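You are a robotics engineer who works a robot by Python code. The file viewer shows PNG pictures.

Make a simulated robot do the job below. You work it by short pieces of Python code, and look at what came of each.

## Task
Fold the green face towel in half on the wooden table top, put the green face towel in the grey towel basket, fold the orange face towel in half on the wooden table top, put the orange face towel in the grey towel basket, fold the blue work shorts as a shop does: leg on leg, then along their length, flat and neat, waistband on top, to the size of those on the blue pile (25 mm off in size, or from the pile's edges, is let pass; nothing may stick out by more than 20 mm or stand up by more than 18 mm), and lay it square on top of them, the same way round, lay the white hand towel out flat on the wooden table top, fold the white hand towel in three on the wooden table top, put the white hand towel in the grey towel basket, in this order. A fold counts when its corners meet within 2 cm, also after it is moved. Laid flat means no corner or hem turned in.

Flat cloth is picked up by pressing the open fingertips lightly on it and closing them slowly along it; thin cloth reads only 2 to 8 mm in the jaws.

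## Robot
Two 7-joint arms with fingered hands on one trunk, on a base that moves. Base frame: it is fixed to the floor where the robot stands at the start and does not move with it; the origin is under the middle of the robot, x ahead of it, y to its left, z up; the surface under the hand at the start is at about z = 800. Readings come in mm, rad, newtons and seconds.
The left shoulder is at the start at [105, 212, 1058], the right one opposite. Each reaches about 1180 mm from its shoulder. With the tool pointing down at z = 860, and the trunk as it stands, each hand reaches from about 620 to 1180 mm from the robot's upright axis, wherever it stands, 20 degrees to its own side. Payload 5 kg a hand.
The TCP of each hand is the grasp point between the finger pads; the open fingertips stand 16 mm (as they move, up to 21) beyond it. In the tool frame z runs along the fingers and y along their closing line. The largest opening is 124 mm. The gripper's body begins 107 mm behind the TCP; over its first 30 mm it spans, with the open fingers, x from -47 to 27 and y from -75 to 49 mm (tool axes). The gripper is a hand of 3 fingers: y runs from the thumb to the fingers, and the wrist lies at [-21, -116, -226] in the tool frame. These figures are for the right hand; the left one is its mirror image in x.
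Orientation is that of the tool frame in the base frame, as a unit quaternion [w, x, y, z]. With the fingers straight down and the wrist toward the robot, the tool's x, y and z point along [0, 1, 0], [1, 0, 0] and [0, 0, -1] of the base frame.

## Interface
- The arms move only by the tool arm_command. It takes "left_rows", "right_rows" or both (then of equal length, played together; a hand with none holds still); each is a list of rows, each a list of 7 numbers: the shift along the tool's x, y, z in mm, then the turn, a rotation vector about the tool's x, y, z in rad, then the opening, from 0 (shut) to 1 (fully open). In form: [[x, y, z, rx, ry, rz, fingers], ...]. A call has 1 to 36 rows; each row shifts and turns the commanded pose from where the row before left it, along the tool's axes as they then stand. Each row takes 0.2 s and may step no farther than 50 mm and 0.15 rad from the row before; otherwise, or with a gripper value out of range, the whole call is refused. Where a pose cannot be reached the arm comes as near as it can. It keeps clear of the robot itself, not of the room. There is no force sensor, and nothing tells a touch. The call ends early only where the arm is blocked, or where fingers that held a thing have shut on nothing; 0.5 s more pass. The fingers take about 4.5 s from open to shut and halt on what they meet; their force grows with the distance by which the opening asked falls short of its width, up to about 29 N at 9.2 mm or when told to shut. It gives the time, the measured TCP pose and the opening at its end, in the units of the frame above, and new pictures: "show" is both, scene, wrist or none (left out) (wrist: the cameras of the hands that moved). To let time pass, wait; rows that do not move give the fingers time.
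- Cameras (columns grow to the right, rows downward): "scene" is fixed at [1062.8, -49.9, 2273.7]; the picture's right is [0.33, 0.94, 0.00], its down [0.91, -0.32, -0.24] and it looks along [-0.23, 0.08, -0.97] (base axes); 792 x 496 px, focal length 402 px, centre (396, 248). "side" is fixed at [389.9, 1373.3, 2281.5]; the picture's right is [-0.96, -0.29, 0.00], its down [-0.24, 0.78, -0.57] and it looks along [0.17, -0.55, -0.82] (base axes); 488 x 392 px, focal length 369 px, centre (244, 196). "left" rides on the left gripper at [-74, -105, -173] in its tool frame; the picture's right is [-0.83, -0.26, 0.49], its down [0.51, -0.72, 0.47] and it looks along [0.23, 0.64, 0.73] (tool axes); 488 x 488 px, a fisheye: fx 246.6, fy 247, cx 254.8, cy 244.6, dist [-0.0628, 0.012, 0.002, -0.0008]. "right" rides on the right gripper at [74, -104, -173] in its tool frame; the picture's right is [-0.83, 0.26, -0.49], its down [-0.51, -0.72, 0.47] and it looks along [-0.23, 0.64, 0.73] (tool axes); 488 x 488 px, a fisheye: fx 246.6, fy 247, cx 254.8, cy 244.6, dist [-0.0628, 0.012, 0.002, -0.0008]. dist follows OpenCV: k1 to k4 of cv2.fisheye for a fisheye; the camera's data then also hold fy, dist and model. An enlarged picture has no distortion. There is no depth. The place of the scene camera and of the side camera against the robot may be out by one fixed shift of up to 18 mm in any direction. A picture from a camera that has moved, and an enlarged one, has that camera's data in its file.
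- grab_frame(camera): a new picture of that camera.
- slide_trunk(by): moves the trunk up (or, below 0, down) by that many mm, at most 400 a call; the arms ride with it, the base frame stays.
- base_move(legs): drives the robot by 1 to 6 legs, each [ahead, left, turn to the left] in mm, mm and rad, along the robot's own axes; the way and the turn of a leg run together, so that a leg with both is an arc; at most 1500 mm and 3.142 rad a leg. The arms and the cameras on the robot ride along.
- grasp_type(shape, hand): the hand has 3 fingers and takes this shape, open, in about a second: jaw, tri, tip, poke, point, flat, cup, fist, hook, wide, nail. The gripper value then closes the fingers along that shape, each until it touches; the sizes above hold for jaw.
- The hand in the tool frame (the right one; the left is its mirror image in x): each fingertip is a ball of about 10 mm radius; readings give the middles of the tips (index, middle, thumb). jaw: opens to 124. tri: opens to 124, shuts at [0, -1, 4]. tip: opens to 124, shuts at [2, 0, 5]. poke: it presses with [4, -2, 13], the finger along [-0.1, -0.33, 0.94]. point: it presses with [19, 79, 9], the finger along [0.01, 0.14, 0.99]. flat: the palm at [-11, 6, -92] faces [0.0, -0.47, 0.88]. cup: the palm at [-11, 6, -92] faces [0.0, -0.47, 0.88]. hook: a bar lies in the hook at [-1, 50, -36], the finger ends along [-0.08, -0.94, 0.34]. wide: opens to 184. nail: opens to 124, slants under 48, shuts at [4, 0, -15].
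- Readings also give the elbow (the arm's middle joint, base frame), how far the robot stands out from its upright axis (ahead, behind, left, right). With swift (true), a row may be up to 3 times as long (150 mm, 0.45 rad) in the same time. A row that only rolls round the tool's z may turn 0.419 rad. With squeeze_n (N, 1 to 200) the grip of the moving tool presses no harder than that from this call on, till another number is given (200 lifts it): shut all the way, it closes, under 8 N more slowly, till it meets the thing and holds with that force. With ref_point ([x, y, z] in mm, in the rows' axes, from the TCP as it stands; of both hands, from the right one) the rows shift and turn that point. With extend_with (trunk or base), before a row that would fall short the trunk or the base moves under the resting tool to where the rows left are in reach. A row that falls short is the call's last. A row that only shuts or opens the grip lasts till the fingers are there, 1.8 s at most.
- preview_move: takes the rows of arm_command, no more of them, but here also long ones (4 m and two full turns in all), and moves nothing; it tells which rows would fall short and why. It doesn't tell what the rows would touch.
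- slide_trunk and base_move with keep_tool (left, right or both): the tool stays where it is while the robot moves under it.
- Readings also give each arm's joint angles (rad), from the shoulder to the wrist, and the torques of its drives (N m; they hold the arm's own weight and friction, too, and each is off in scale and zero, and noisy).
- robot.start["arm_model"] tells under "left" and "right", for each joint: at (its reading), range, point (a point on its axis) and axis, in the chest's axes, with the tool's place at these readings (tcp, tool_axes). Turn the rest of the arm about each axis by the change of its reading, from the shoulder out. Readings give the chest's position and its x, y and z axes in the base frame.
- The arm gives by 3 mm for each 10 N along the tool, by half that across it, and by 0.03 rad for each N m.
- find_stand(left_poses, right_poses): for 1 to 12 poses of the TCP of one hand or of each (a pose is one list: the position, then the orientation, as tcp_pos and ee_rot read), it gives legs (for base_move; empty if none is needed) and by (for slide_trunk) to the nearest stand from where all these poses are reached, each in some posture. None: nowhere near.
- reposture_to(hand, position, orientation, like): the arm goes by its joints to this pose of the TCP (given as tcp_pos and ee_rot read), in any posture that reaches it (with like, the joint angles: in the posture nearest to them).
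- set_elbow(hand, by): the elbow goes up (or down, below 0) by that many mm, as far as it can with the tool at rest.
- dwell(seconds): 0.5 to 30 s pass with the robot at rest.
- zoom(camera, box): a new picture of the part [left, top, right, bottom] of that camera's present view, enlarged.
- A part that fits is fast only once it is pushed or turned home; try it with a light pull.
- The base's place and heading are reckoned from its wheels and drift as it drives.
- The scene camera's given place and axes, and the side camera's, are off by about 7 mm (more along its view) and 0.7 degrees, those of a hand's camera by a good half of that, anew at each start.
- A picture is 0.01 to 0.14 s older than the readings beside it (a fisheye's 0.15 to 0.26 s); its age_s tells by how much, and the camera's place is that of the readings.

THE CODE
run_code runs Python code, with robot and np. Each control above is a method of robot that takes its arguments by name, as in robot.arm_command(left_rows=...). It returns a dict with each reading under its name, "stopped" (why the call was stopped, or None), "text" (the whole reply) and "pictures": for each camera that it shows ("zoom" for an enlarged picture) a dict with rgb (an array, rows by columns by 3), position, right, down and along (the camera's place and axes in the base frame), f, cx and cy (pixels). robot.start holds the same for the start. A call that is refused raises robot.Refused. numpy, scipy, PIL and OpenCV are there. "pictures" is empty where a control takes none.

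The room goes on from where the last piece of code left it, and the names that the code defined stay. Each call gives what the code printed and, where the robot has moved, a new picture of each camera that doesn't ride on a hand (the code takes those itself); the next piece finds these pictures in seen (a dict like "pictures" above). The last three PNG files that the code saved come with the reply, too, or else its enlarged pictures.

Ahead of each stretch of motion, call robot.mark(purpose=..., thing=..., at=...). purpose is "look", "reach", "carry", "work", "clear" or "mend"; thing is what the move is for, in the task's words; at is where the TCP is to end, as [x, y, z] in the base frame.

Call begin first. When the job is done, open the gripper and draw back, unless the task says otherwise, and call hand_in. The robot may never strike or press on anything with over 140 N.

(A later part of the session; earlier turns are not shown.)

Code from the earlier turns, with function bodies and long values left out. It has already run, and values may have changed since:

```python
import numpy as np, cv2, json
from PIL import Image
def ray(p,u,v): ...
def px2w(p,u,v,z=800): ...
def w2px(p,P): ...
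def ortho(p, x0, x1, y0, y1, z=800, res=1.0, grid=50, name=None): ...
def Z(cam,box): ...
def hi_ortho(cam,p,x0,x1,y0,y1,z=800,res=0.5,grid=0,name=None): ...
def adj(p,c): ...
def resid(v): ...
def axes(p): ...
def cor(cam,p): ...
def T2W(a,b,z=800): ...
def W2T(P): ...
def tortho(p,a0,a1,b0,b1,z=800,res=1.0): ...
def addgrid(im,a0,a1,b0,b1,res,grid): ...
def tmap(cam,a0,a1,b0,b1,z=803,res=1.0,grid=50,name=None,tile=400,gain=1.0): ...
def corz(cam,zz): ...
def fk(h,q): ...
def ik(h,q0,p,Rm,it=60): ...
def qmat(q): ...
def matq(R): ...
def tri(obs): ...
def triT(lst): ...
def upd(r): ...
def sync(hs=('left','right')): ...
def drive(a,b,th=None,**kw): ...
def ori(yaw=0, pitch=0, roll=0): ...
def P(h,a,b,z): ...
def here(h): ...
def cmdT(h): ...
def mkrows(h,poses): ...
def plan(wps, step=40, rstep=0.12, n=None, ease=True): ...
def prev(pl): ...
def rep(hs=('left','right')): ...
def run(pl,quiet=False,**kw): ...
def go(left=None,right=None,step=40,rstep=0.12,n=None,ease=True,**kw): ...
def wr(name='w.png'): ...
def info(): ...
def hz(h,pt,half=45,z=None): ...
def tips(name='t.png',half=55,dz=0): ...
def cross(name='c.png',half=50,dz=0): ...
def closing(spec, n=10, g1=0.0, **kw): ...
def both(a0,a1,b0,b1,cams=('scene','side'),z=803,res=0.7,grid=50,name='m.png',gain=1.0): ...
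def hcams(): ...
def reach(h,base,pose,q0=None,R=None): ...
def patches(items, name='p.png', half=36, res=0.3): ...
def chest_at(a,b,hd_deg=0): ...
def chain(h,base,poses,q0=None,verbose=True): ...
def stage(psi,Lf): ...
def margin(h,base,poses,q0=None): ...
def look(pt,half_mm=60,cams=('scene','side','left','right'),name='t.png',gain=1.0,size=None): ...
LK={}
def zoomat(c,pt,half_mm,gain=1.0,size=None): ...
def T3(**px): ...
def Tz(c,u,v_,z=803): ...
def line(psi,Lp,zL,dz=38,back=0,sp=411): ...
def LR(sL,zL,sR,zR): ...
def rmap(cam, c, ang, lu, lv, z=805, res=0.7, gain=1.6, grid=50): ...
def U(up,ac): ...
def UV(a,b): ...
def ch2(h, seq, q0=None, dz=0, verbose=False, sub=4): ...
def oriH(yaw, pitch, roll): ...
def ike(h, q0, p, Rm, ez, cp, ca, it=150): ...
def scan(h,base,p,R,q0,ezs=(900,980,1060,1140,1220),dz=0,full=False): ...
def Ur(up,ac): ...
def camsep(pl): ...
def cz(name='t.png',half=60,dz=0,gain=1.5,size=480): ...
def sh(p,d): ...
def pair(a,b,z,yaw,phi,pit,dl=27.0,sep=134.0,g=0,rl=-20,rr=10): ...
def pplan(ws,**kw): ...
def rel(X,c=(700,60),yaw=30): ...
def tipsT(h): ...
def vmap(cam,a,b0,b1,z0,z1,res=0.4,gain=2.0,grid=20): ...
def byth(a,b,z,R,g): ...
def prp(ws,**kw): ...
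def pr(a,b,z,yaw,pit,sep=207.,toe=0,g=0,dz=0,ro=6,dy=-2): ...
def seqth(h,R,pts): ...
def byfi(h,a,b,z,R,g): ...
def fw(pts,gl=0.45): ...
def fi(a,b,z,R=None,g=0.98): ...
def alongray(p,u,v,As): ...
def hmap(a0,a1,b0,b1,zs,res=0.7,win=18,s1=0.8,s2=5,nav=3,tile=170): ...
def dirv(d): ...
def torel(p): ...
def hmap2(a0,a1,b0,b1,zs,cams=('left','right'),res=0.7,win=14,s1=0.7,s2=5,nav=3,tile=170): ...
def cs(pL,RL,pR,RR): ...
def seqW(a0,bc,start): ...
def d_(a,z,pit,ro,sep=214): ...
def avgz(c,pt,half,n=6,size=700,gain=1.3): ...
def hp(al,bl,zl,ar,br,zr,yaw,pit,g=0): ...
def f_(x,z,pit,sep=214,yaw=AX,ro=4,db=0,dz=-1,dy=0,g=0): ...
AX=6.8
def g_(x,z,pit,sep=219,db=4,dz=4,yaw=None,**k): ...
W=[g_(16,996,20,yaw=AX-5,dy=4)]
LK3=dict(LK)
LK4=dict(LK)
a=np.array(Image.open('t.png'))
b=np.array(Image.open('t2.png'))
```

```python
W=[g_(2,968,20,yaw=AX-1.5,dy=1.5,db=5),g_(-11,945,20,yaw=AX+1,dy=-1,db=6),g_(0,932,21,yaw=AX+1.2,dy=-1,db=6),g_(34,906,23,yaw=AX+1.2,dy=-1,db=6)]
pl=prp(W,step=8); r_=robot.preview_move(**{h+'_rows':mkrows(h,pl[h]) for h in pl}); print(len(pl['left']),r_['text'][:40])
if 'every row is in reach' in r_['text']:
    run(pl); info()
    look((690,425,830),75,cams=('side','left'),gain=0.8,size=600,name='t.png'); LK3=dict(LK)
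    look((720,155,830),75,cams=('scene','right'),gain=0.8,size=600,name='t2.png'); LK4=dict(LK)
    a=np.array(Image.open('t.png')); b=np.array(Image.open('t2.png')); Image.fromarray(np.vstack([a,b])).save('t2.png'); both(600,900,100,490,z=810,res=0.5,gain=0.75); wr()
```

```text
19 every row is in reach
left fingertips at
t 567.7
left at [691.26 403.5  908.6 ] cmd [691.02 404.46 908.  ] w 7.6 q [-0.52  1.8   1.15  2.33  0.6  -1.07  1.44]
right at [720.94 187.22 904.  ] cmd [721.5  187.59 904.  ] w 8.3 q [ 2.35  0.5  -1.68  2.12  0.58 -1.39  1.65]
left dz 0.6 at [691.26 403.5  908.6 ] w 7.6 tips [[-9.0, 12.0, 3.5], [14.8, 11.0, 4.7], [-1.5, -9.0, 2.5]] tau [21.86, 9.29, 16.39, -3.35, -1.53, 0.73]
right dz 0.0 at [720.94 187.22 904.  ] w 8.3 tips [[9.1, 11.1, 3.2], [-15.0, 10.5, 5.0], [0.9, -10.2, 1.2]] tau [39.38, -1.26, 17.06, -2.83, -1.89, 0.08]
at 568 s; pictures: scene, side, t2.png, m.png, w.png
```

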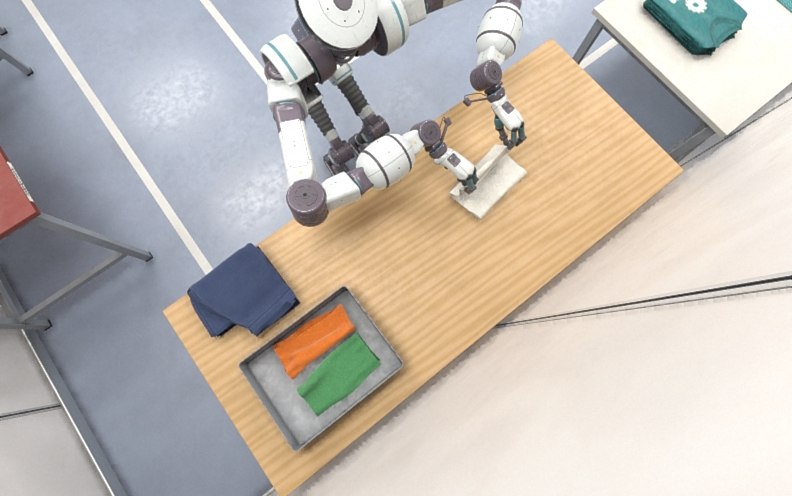

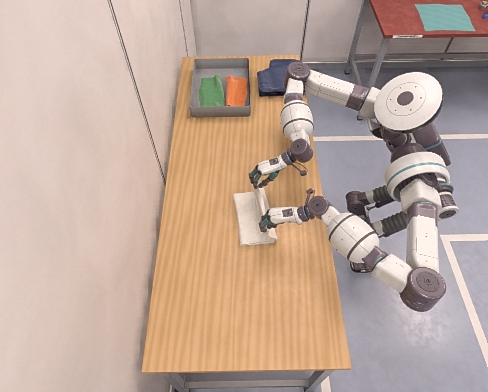

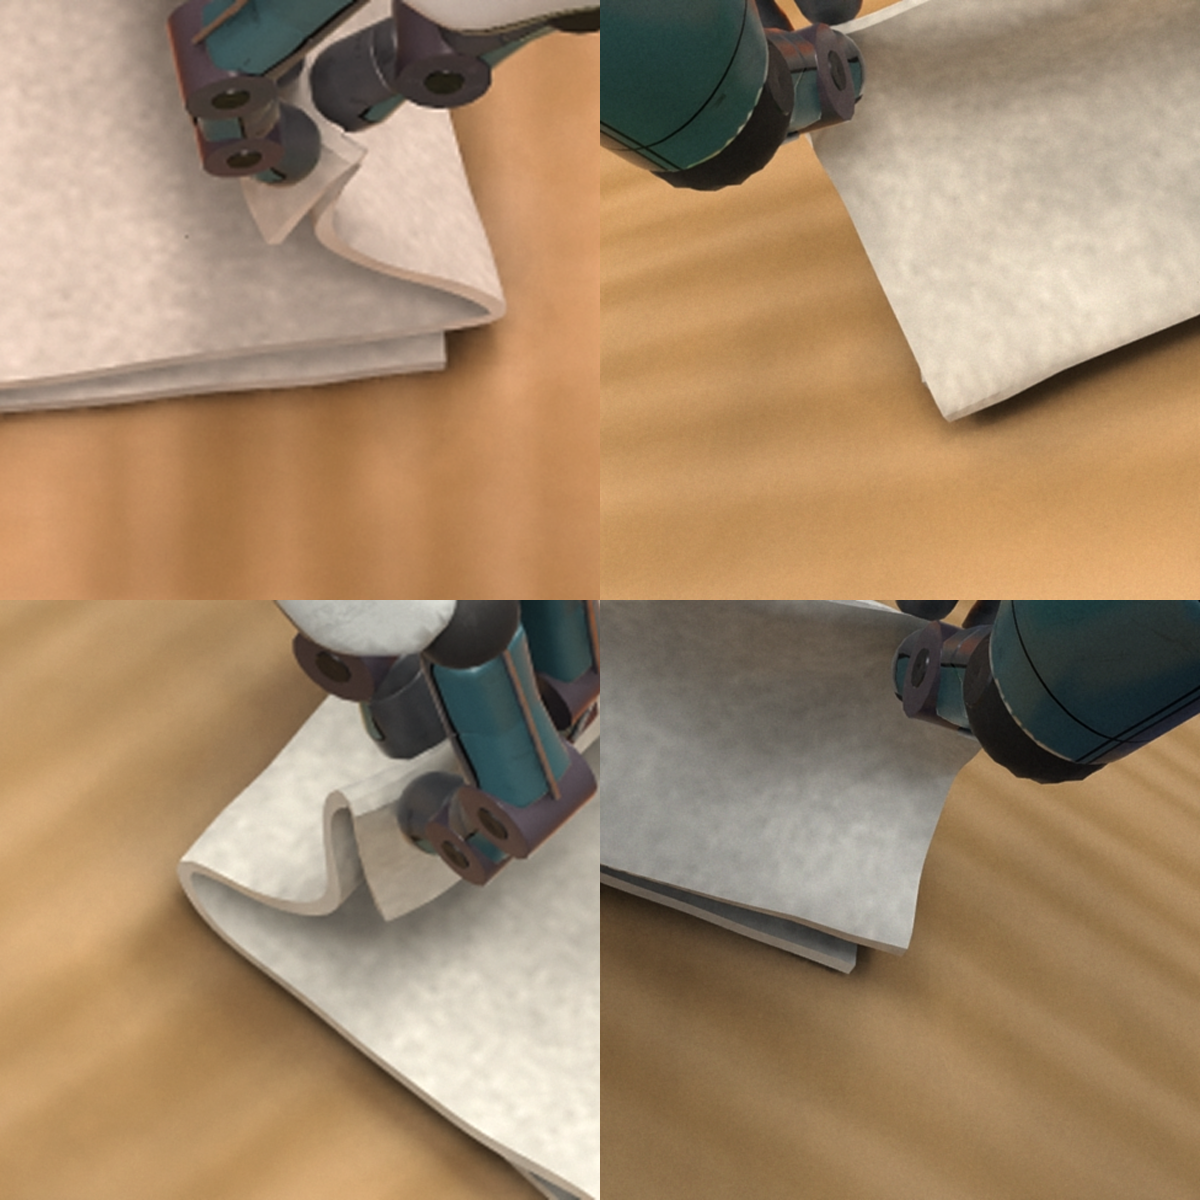

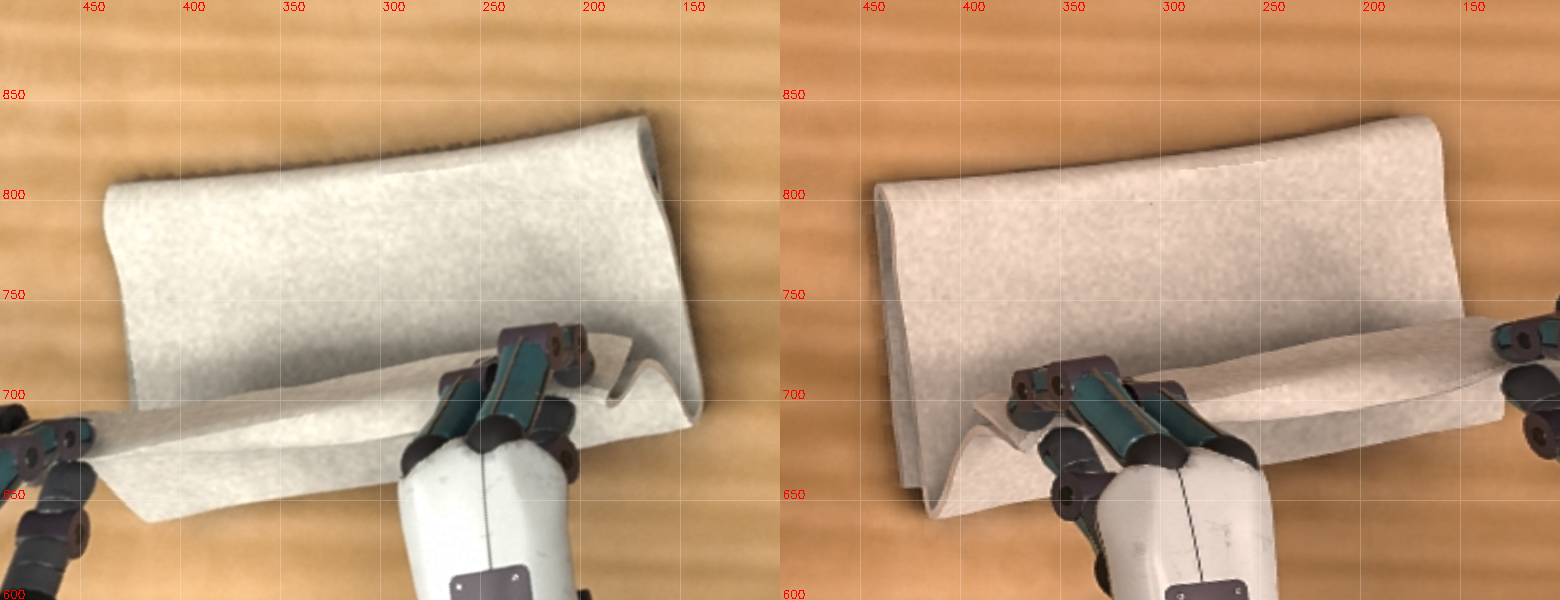

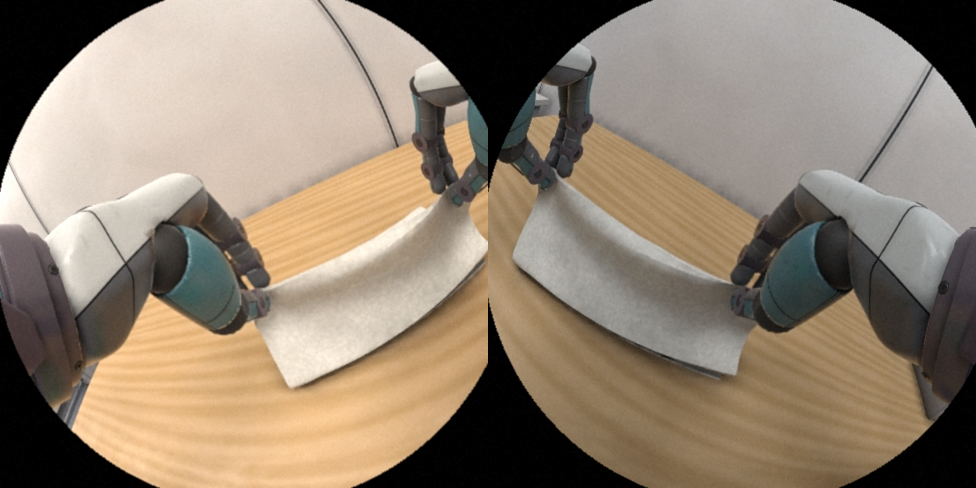

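```python
W=[g_(62,893,28,yaw=AX,db=7),g_(88,872,34,yaw=AX-0.5,db=7,dz=2)]
run(prp(W,step=7,rstep=0.06)); info()
look((720,425,830),95,cams=('side','left'),gain=0.8,size=600,name='t.png'); LK3=dict(LK)
look((755,160,830),95,cams=('scene','right'),gain=0.8,size=600,name='t2.png'); LK4=dict(LK)
a=np.array(Image.open('t.png')); b=np.array(Image.open('t2.png')); Image.fromarray(np.vstack([a,b])).save('t2.png'); both(600,900,100,490,z=812,res=0.5,gain=0.75); wr();
```

```text
t 571.1
left at [747.6  411.14 873.  ] cmd [747.87 412.26 873.  ] w 7.6 q [-0.65  1.85  1.11  2.25  0.19 -0.97  1.66]
right at [771.57 194.34 870.5 ] cmd [771.9  194.58 871.  ] w 8.3 q [ 2.27  0.48 -1.76  2.05  0.26 -1.36  1.74]
left dz 0.0 at [747.6  411.14 873.  ] w 7.6 tips [[-9.0, 12.0, 3.5], [14.8, 11.0, 4.7], [-1.5, -9.0, 2.5]] tau [24.33, 6.76, 17.53, -1.66, -1.49, 0.16]
right dz -0.5 at [771.57 194.34 870.5 ] w 8.3 tips [[9.1, 11.1, 3.2], [-15.4, 11.6, 3.9], [0.9, -10.2, 1.2]] tau [42.47, -0.55, 17.25, 0.78, -1.99, -0.05]
at 572 s; pictures: scene, side, t2.png, m.png, w.png
```

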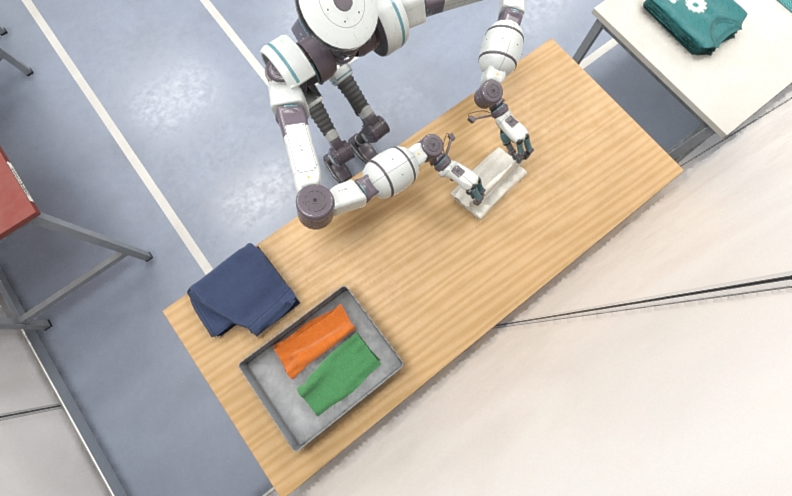

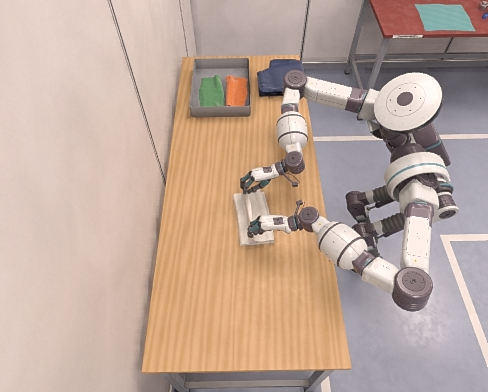

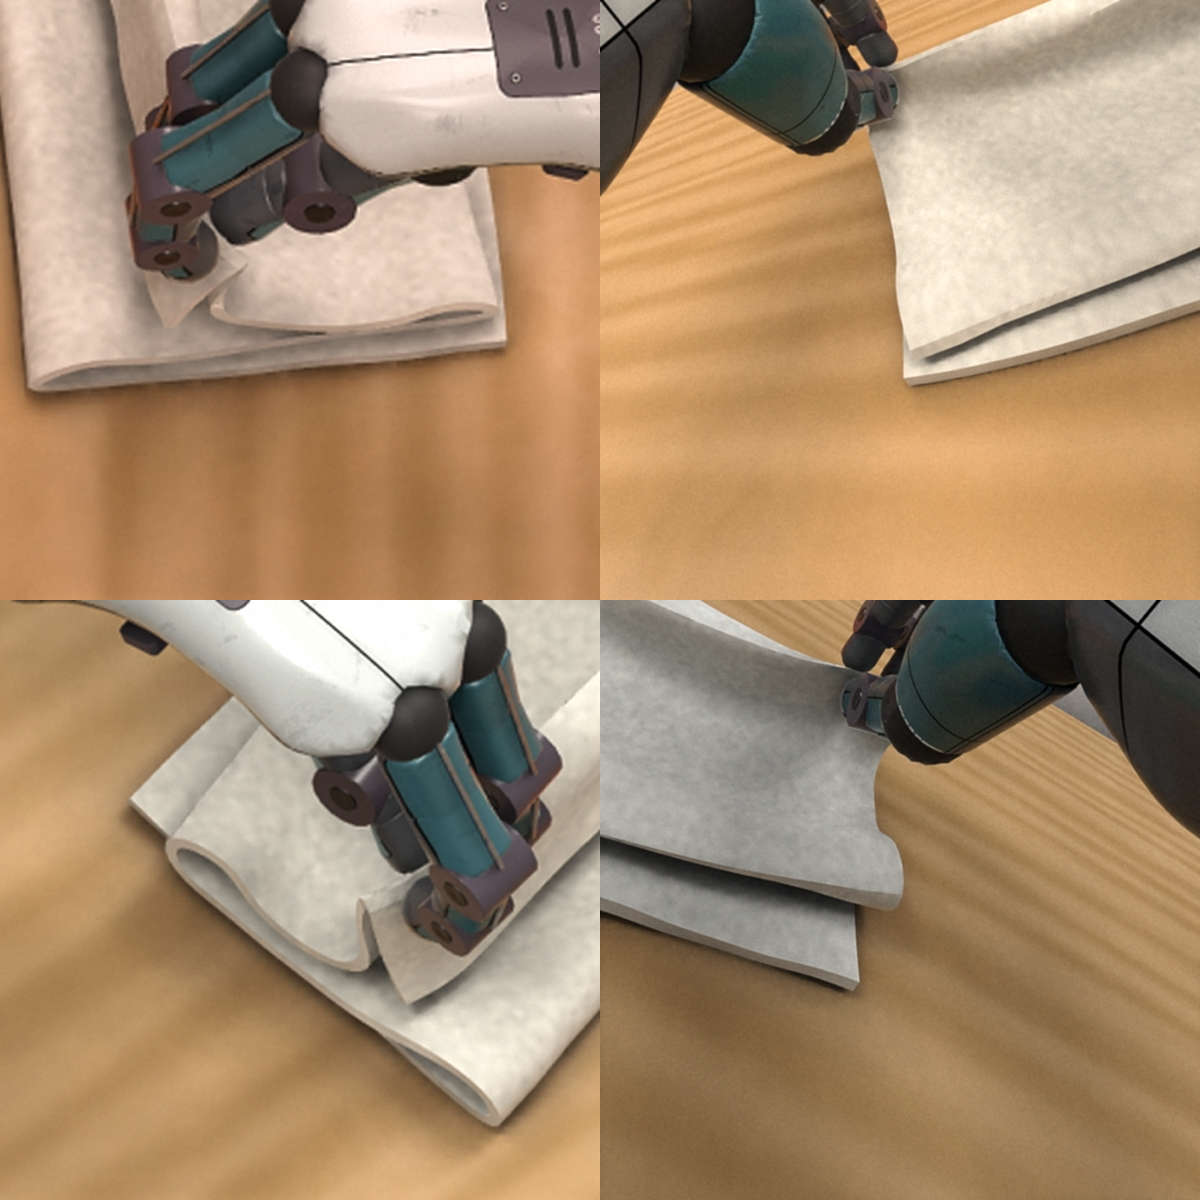

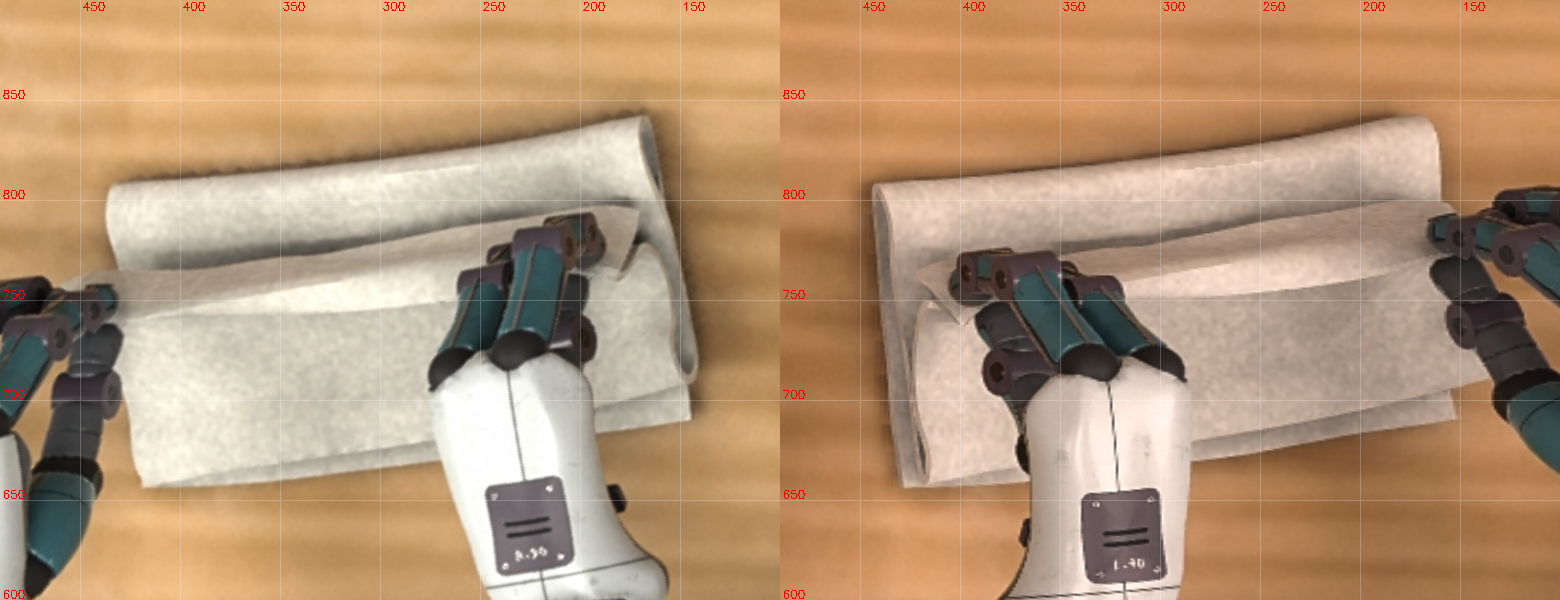

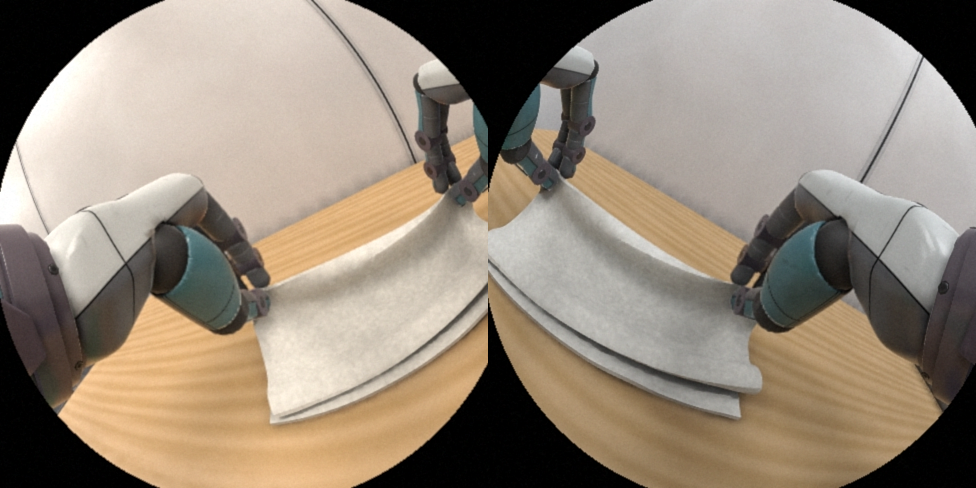

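```python
W=[g_(52,895,30,yaw=AX-1,db=8),g_(24,906,26,yaw=AX-2,db=9,dy=2)]
run(prp(W,step=9,rstep=0.06)); info()
look((720,425,830),95,cams=('side','left'),gain=0.8,size=600,name='t.png'); LK3=dict(LK)
look((755,160,830),95,cams=('scene','right'),gain=0.8,size=600,name='t2.png'); LK4=dict(LK)
a=np.array(Image.open('t.png')); b=np.array(Image.open('t2.png')); Image.fromarray(np.vstack([a,b])).save('t2.png'); both(600,900,100,490,z=812,res=0.5,gain=0.75)
```

```text
t 574.3
left at [687.58 405.48 907.9 ] cmd [687.17 406.96 908.  ] w 7.6 q [-0.51  1.78  1.12  2.36  0.51 -1.05  1.47]
right at [705.55 188.25 903.2 ] cmd [705.49 188.73 904.  ] w 8.3 q [ 2.34  0.5  -1.7   2.17  0.51 -1.44  1.71]
left dz -0.1 at [687.58 405.48 907.9 ] w 7.6 tips [[-9.0, 12.0, 3.5], [14.8, 11.0, 4.7], [-1.5, -9.0, 2.5]] tau [21.37, 10.52, 16.61, -3.68, -1.29, 0.54]
right dz -0.8 at [705.55 188.25 903.2 ] w 8.3 tips [[9.1, 11.1, 3.2], [-15.4, 11.6, 3.9], [0.9, -10.2, 1.2]] tau [37.15, -0.26, 16.65, -2.17, -1.56, 0.06]
at 574 s; pictures: scene, side, t.png, t2.png, m.png
```

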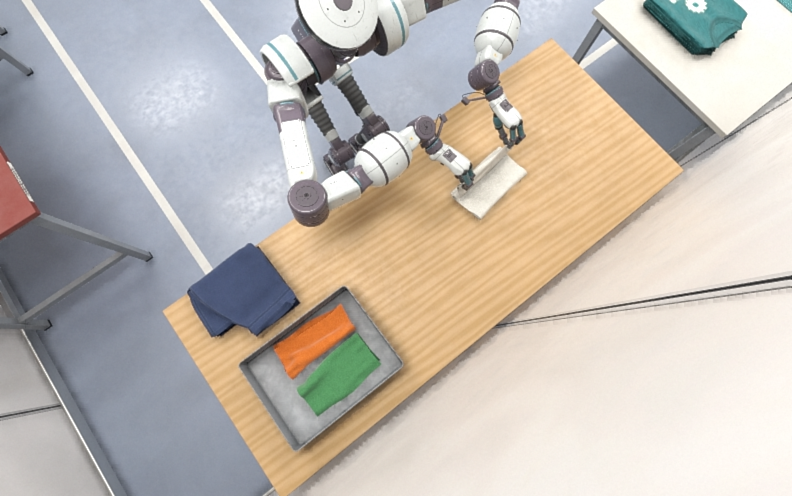

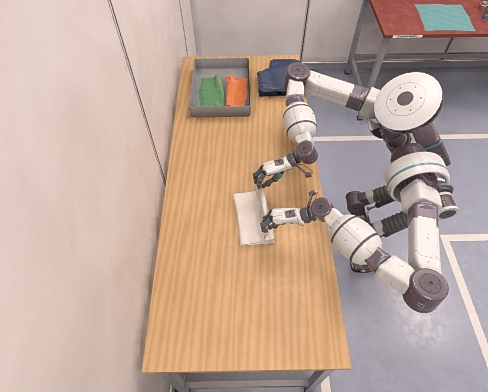

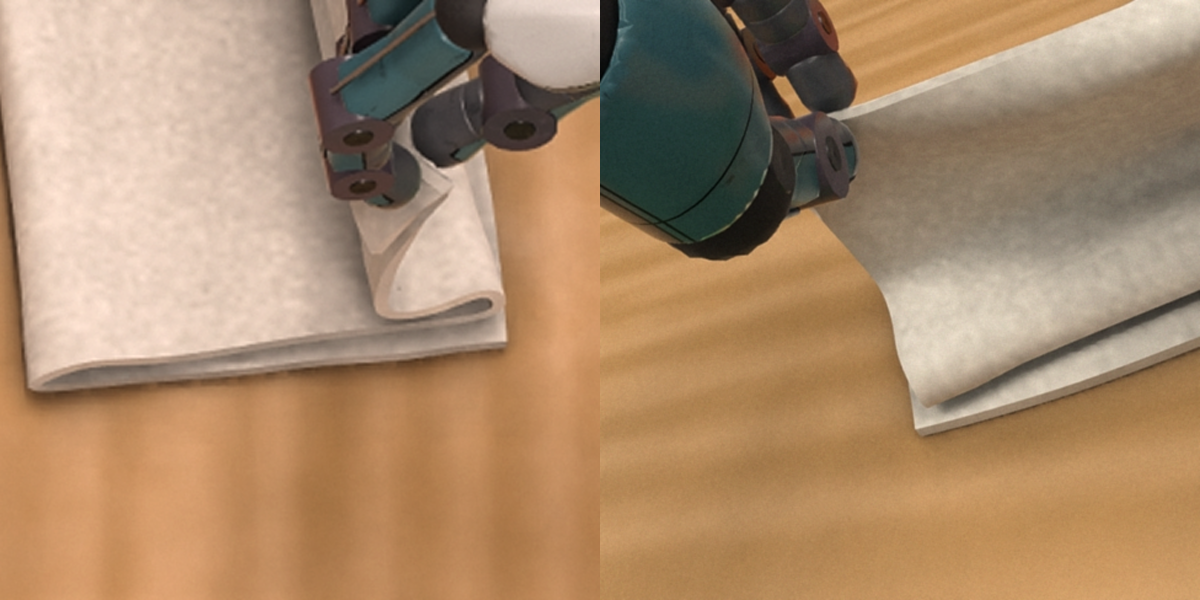

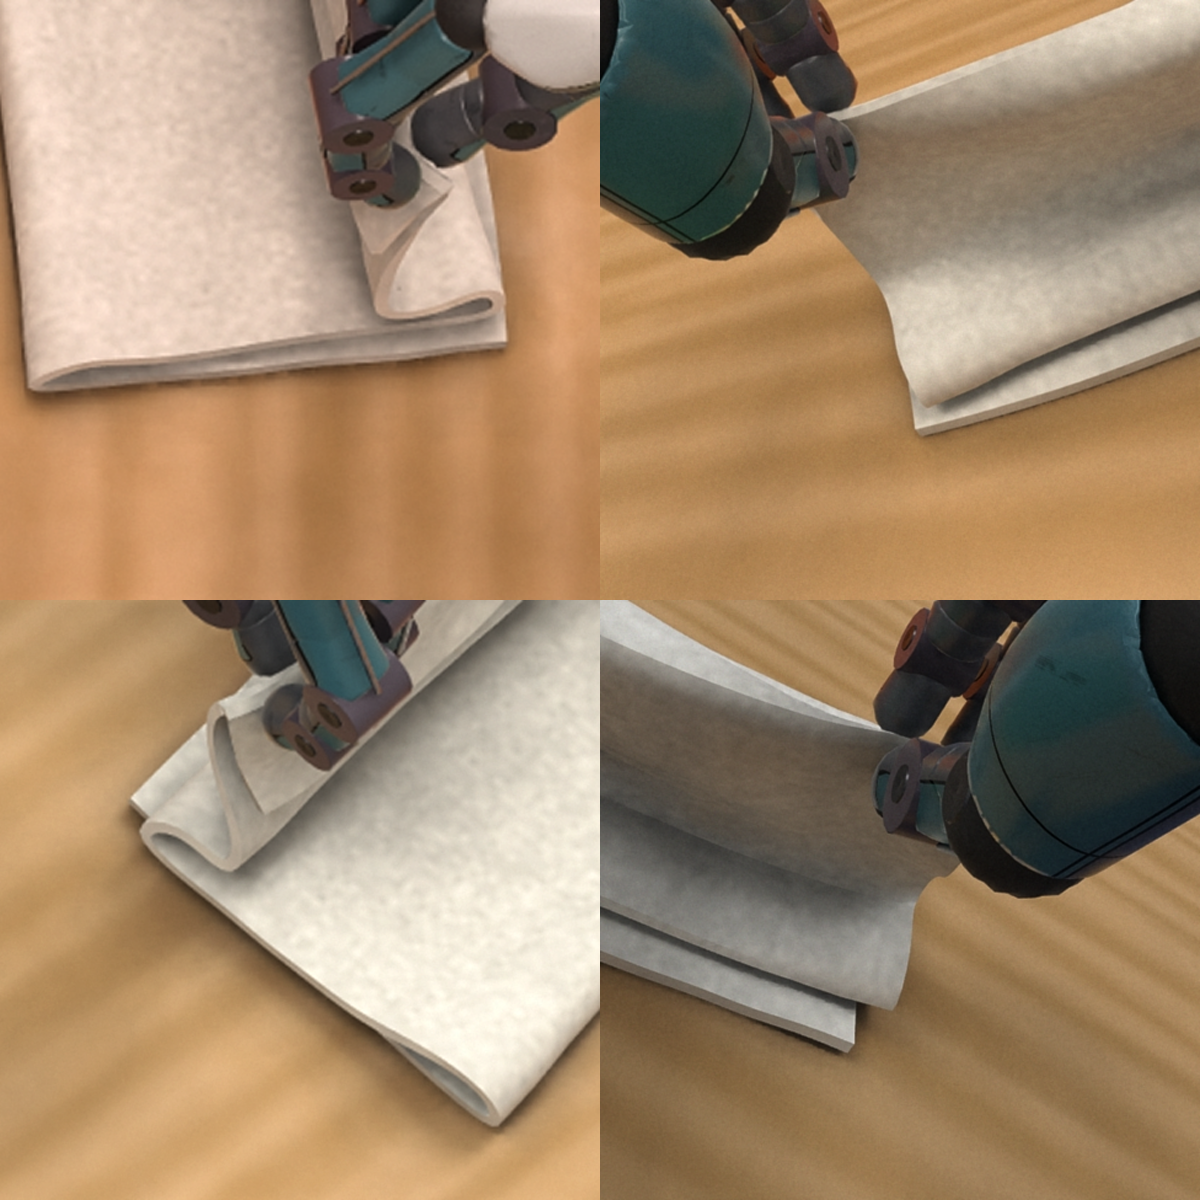

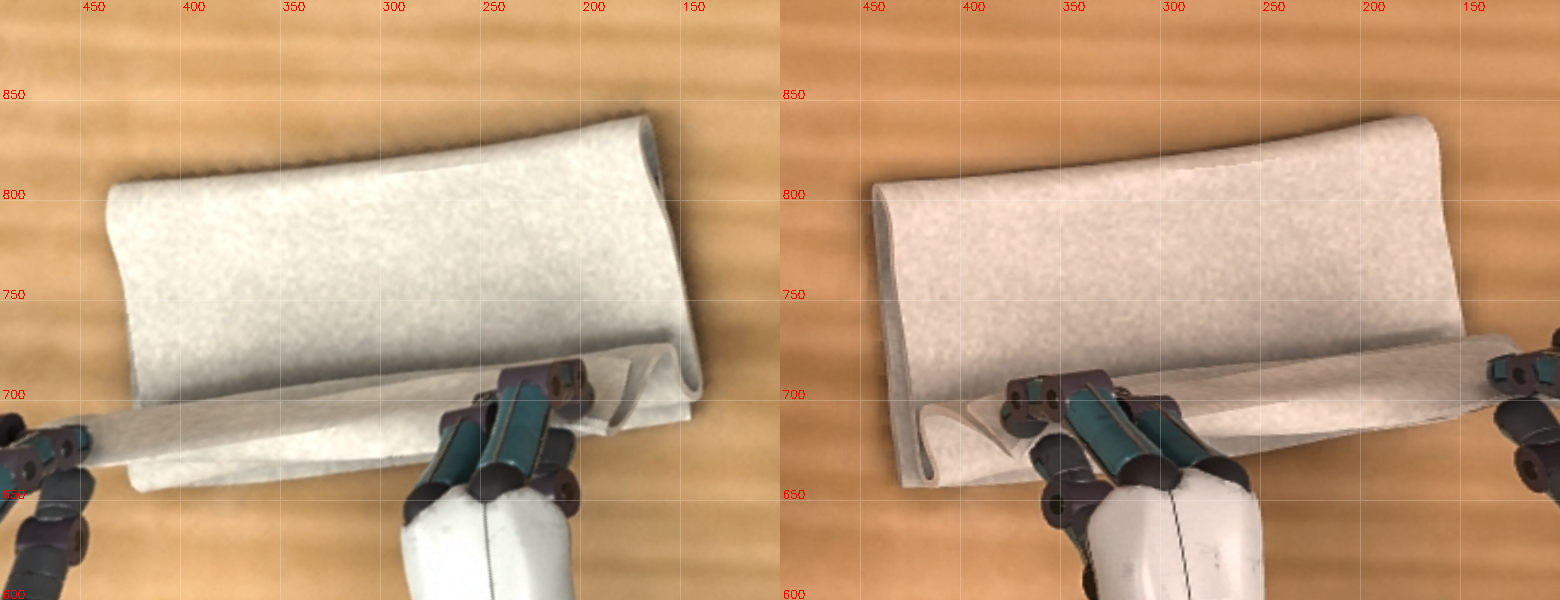

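```python
W=[g_(4,934,22,yaw=AX-1,db=11),g_(-14,953,20,yaw=AX-1,db=14,dy=1),g_(-17,940,20,yaw=AX-1,db=14,dy=1),g_(-4,927,21,yaw=AX-1,db=13,dy=1),g_(28,903,24,yaw=AX-1.5,db=10,dy=1)]
pl=prp(W,step=9,rstep=0.06); r_=robot.preview_move(**{h+'_rows':mkrows(h,pl[h]) for h in pl}); print(len(pl['left']),r_['text'][:40])
def sv():
    global LK3,LK4
    look((720,425,830),95,cams=('side','left'),gain=0.8,size=600,name='t2.png'); LK3=dict(LK); a=np.array(Image.open('t2.png'))
    look((755,160,830),95,cams=('scene','right'),gain=0.8,size=600,name='t2.png'); LK4=dict(LK); b=np.array(Image.open('t2.png'))
    Image.fromarray(np.vstack([a,b])).save('t2.png'); both(600,900,100,490,z=812,res=0.5,gain=0.75)
if 'every row is in reach' in r_['text']:
    run(pl); info(); sv()
```

```text
19 every row is in reach
left fingertips at
t 578.5
left at [690.68 407.34 904.6 ] cmd [690.19 408.35 905.  ] w 7.4 q [-0.5   1.79  1.13  2.34  0.57 -1.04  1.44]
right at [710.4  189.67 900.4 ] cmd [710.42 190.28 901.  ] w 8.3 q [ 2.34  0.5  -1.69  2.15  0.56 -1.42  1.68]
left dz -0.4 at [690.68 407.34 904.6 ] w 7.4 tips [[-9.0, 12.0, 3.5], [14.8, 11.0, 4.7], [-1.5, -9.0, 2.5]] tau [21.55, 10.68, 16.62, -4.09, -1.36, 0.55]
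right dz -0.6 at [710.4  189.67 900.4 ] w 8.3 tips [[9.1, 11.1, 3.2], [-15.4, 11.6, 3.9], [0.9, -10.2, 1.2]] tau [37.7, -2.27, 16.12, -2.64, -1.84, -0.11]
at 579 s; pictures: scene, side, t2.png, m.png
```

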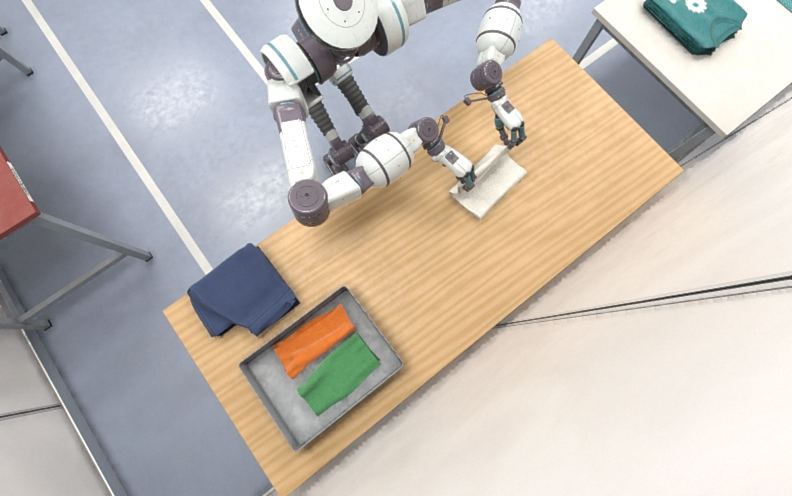

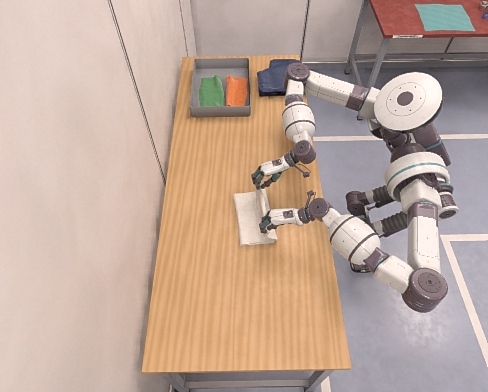

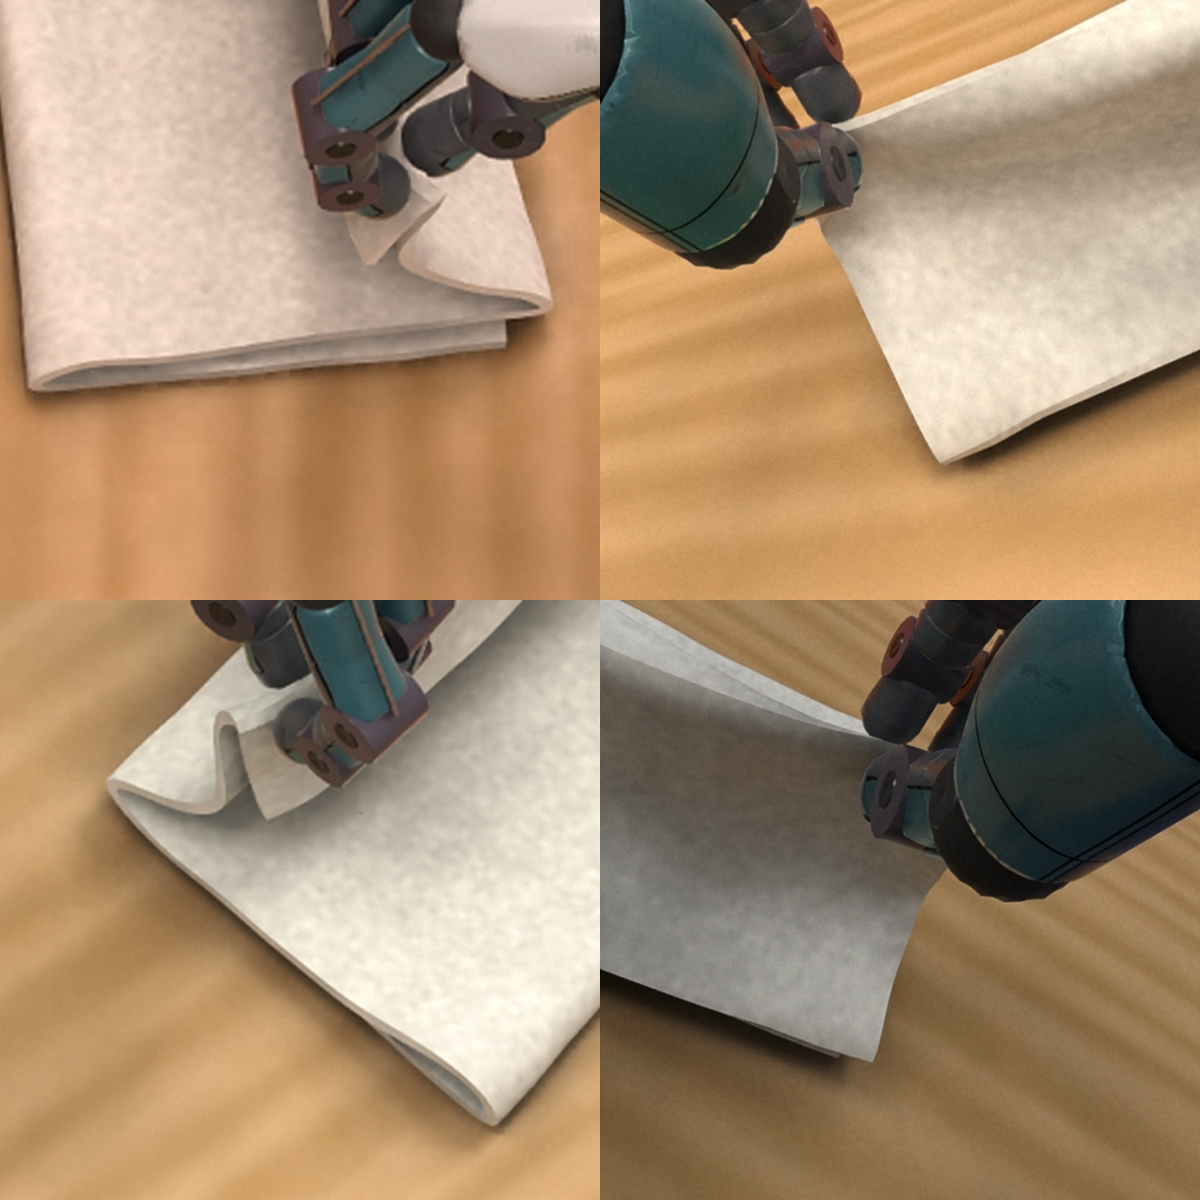

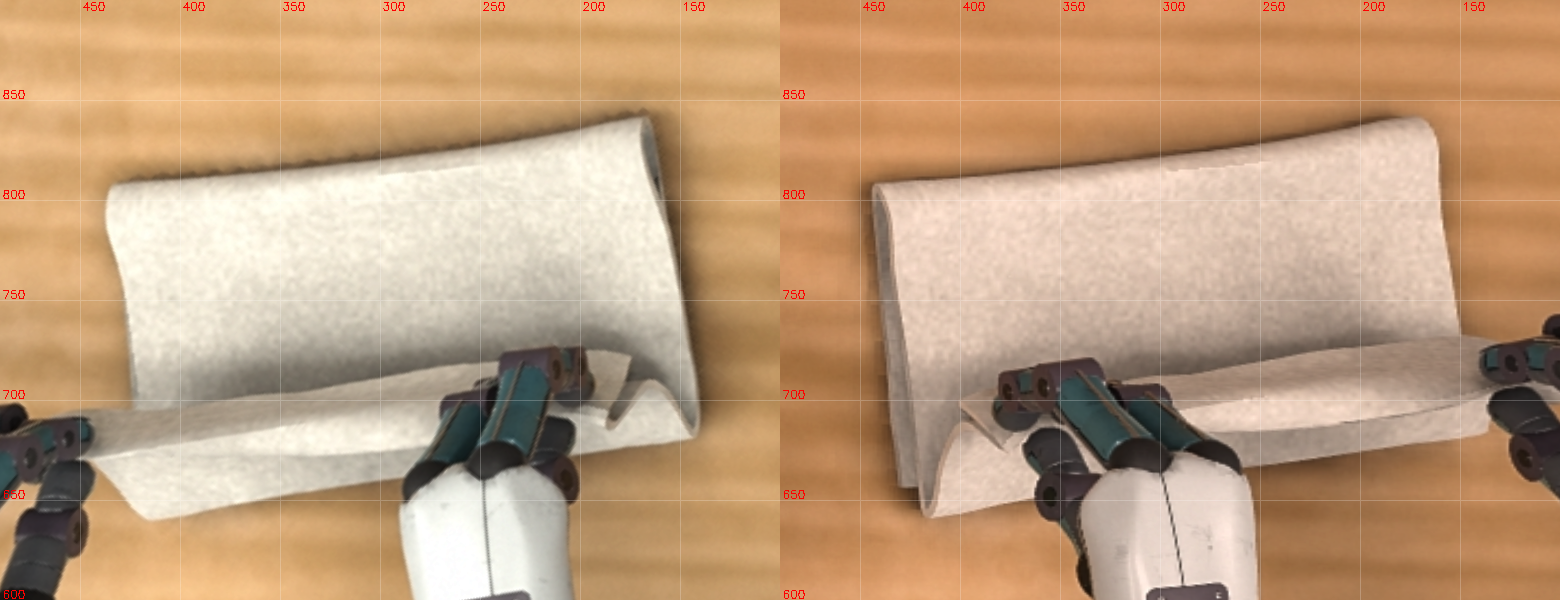

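```python
W=[g_(50,886,29,yaw=AX-2.5,db=8,dy=2),g_(70,868,35,yaw=AX-3.2,db=7,dz=2,dy=2)]
run(prp(W,step=7,rstep=0.06)); info(); sv()
```

```text
t 581.5
left at [735.26 409.87 868.4 ] cmd [735.13 410.57 869.  ] w 7.6 q [-0.65  1.83  1.08  2.28  0.13 -0.97  1.69]
right at [748.54 191.38 867.1 ] cmd [748.88 192.   867.  ] w 8.3 q [ 2.26  0.48 -1.77  2.11  0.22 -1.42  1.77]
left dz -0.6 at [735.26 409.87 868.4 ] w 7.6 tips [[-9.0, 12.0, 3.5], [14.8, 11.0, 4.7], [-1.5, -9.0, 2.5]] tau [23.37, 7.66, 17.32, -1.36, -1.5, -0.1]
right dz 0.1 at [748.54 191.38 867.1 ] w 8.3 tips [[9.1, 11.1, 3.2], [-15.4, 11.6, 3.9], [0.9, -10.2, 1.2]] tau [38.46, -0.64, 17.87, -0.59, -2.1, -0.18]
at 582 s; pictures: scene, side, t2.png, m.png
```

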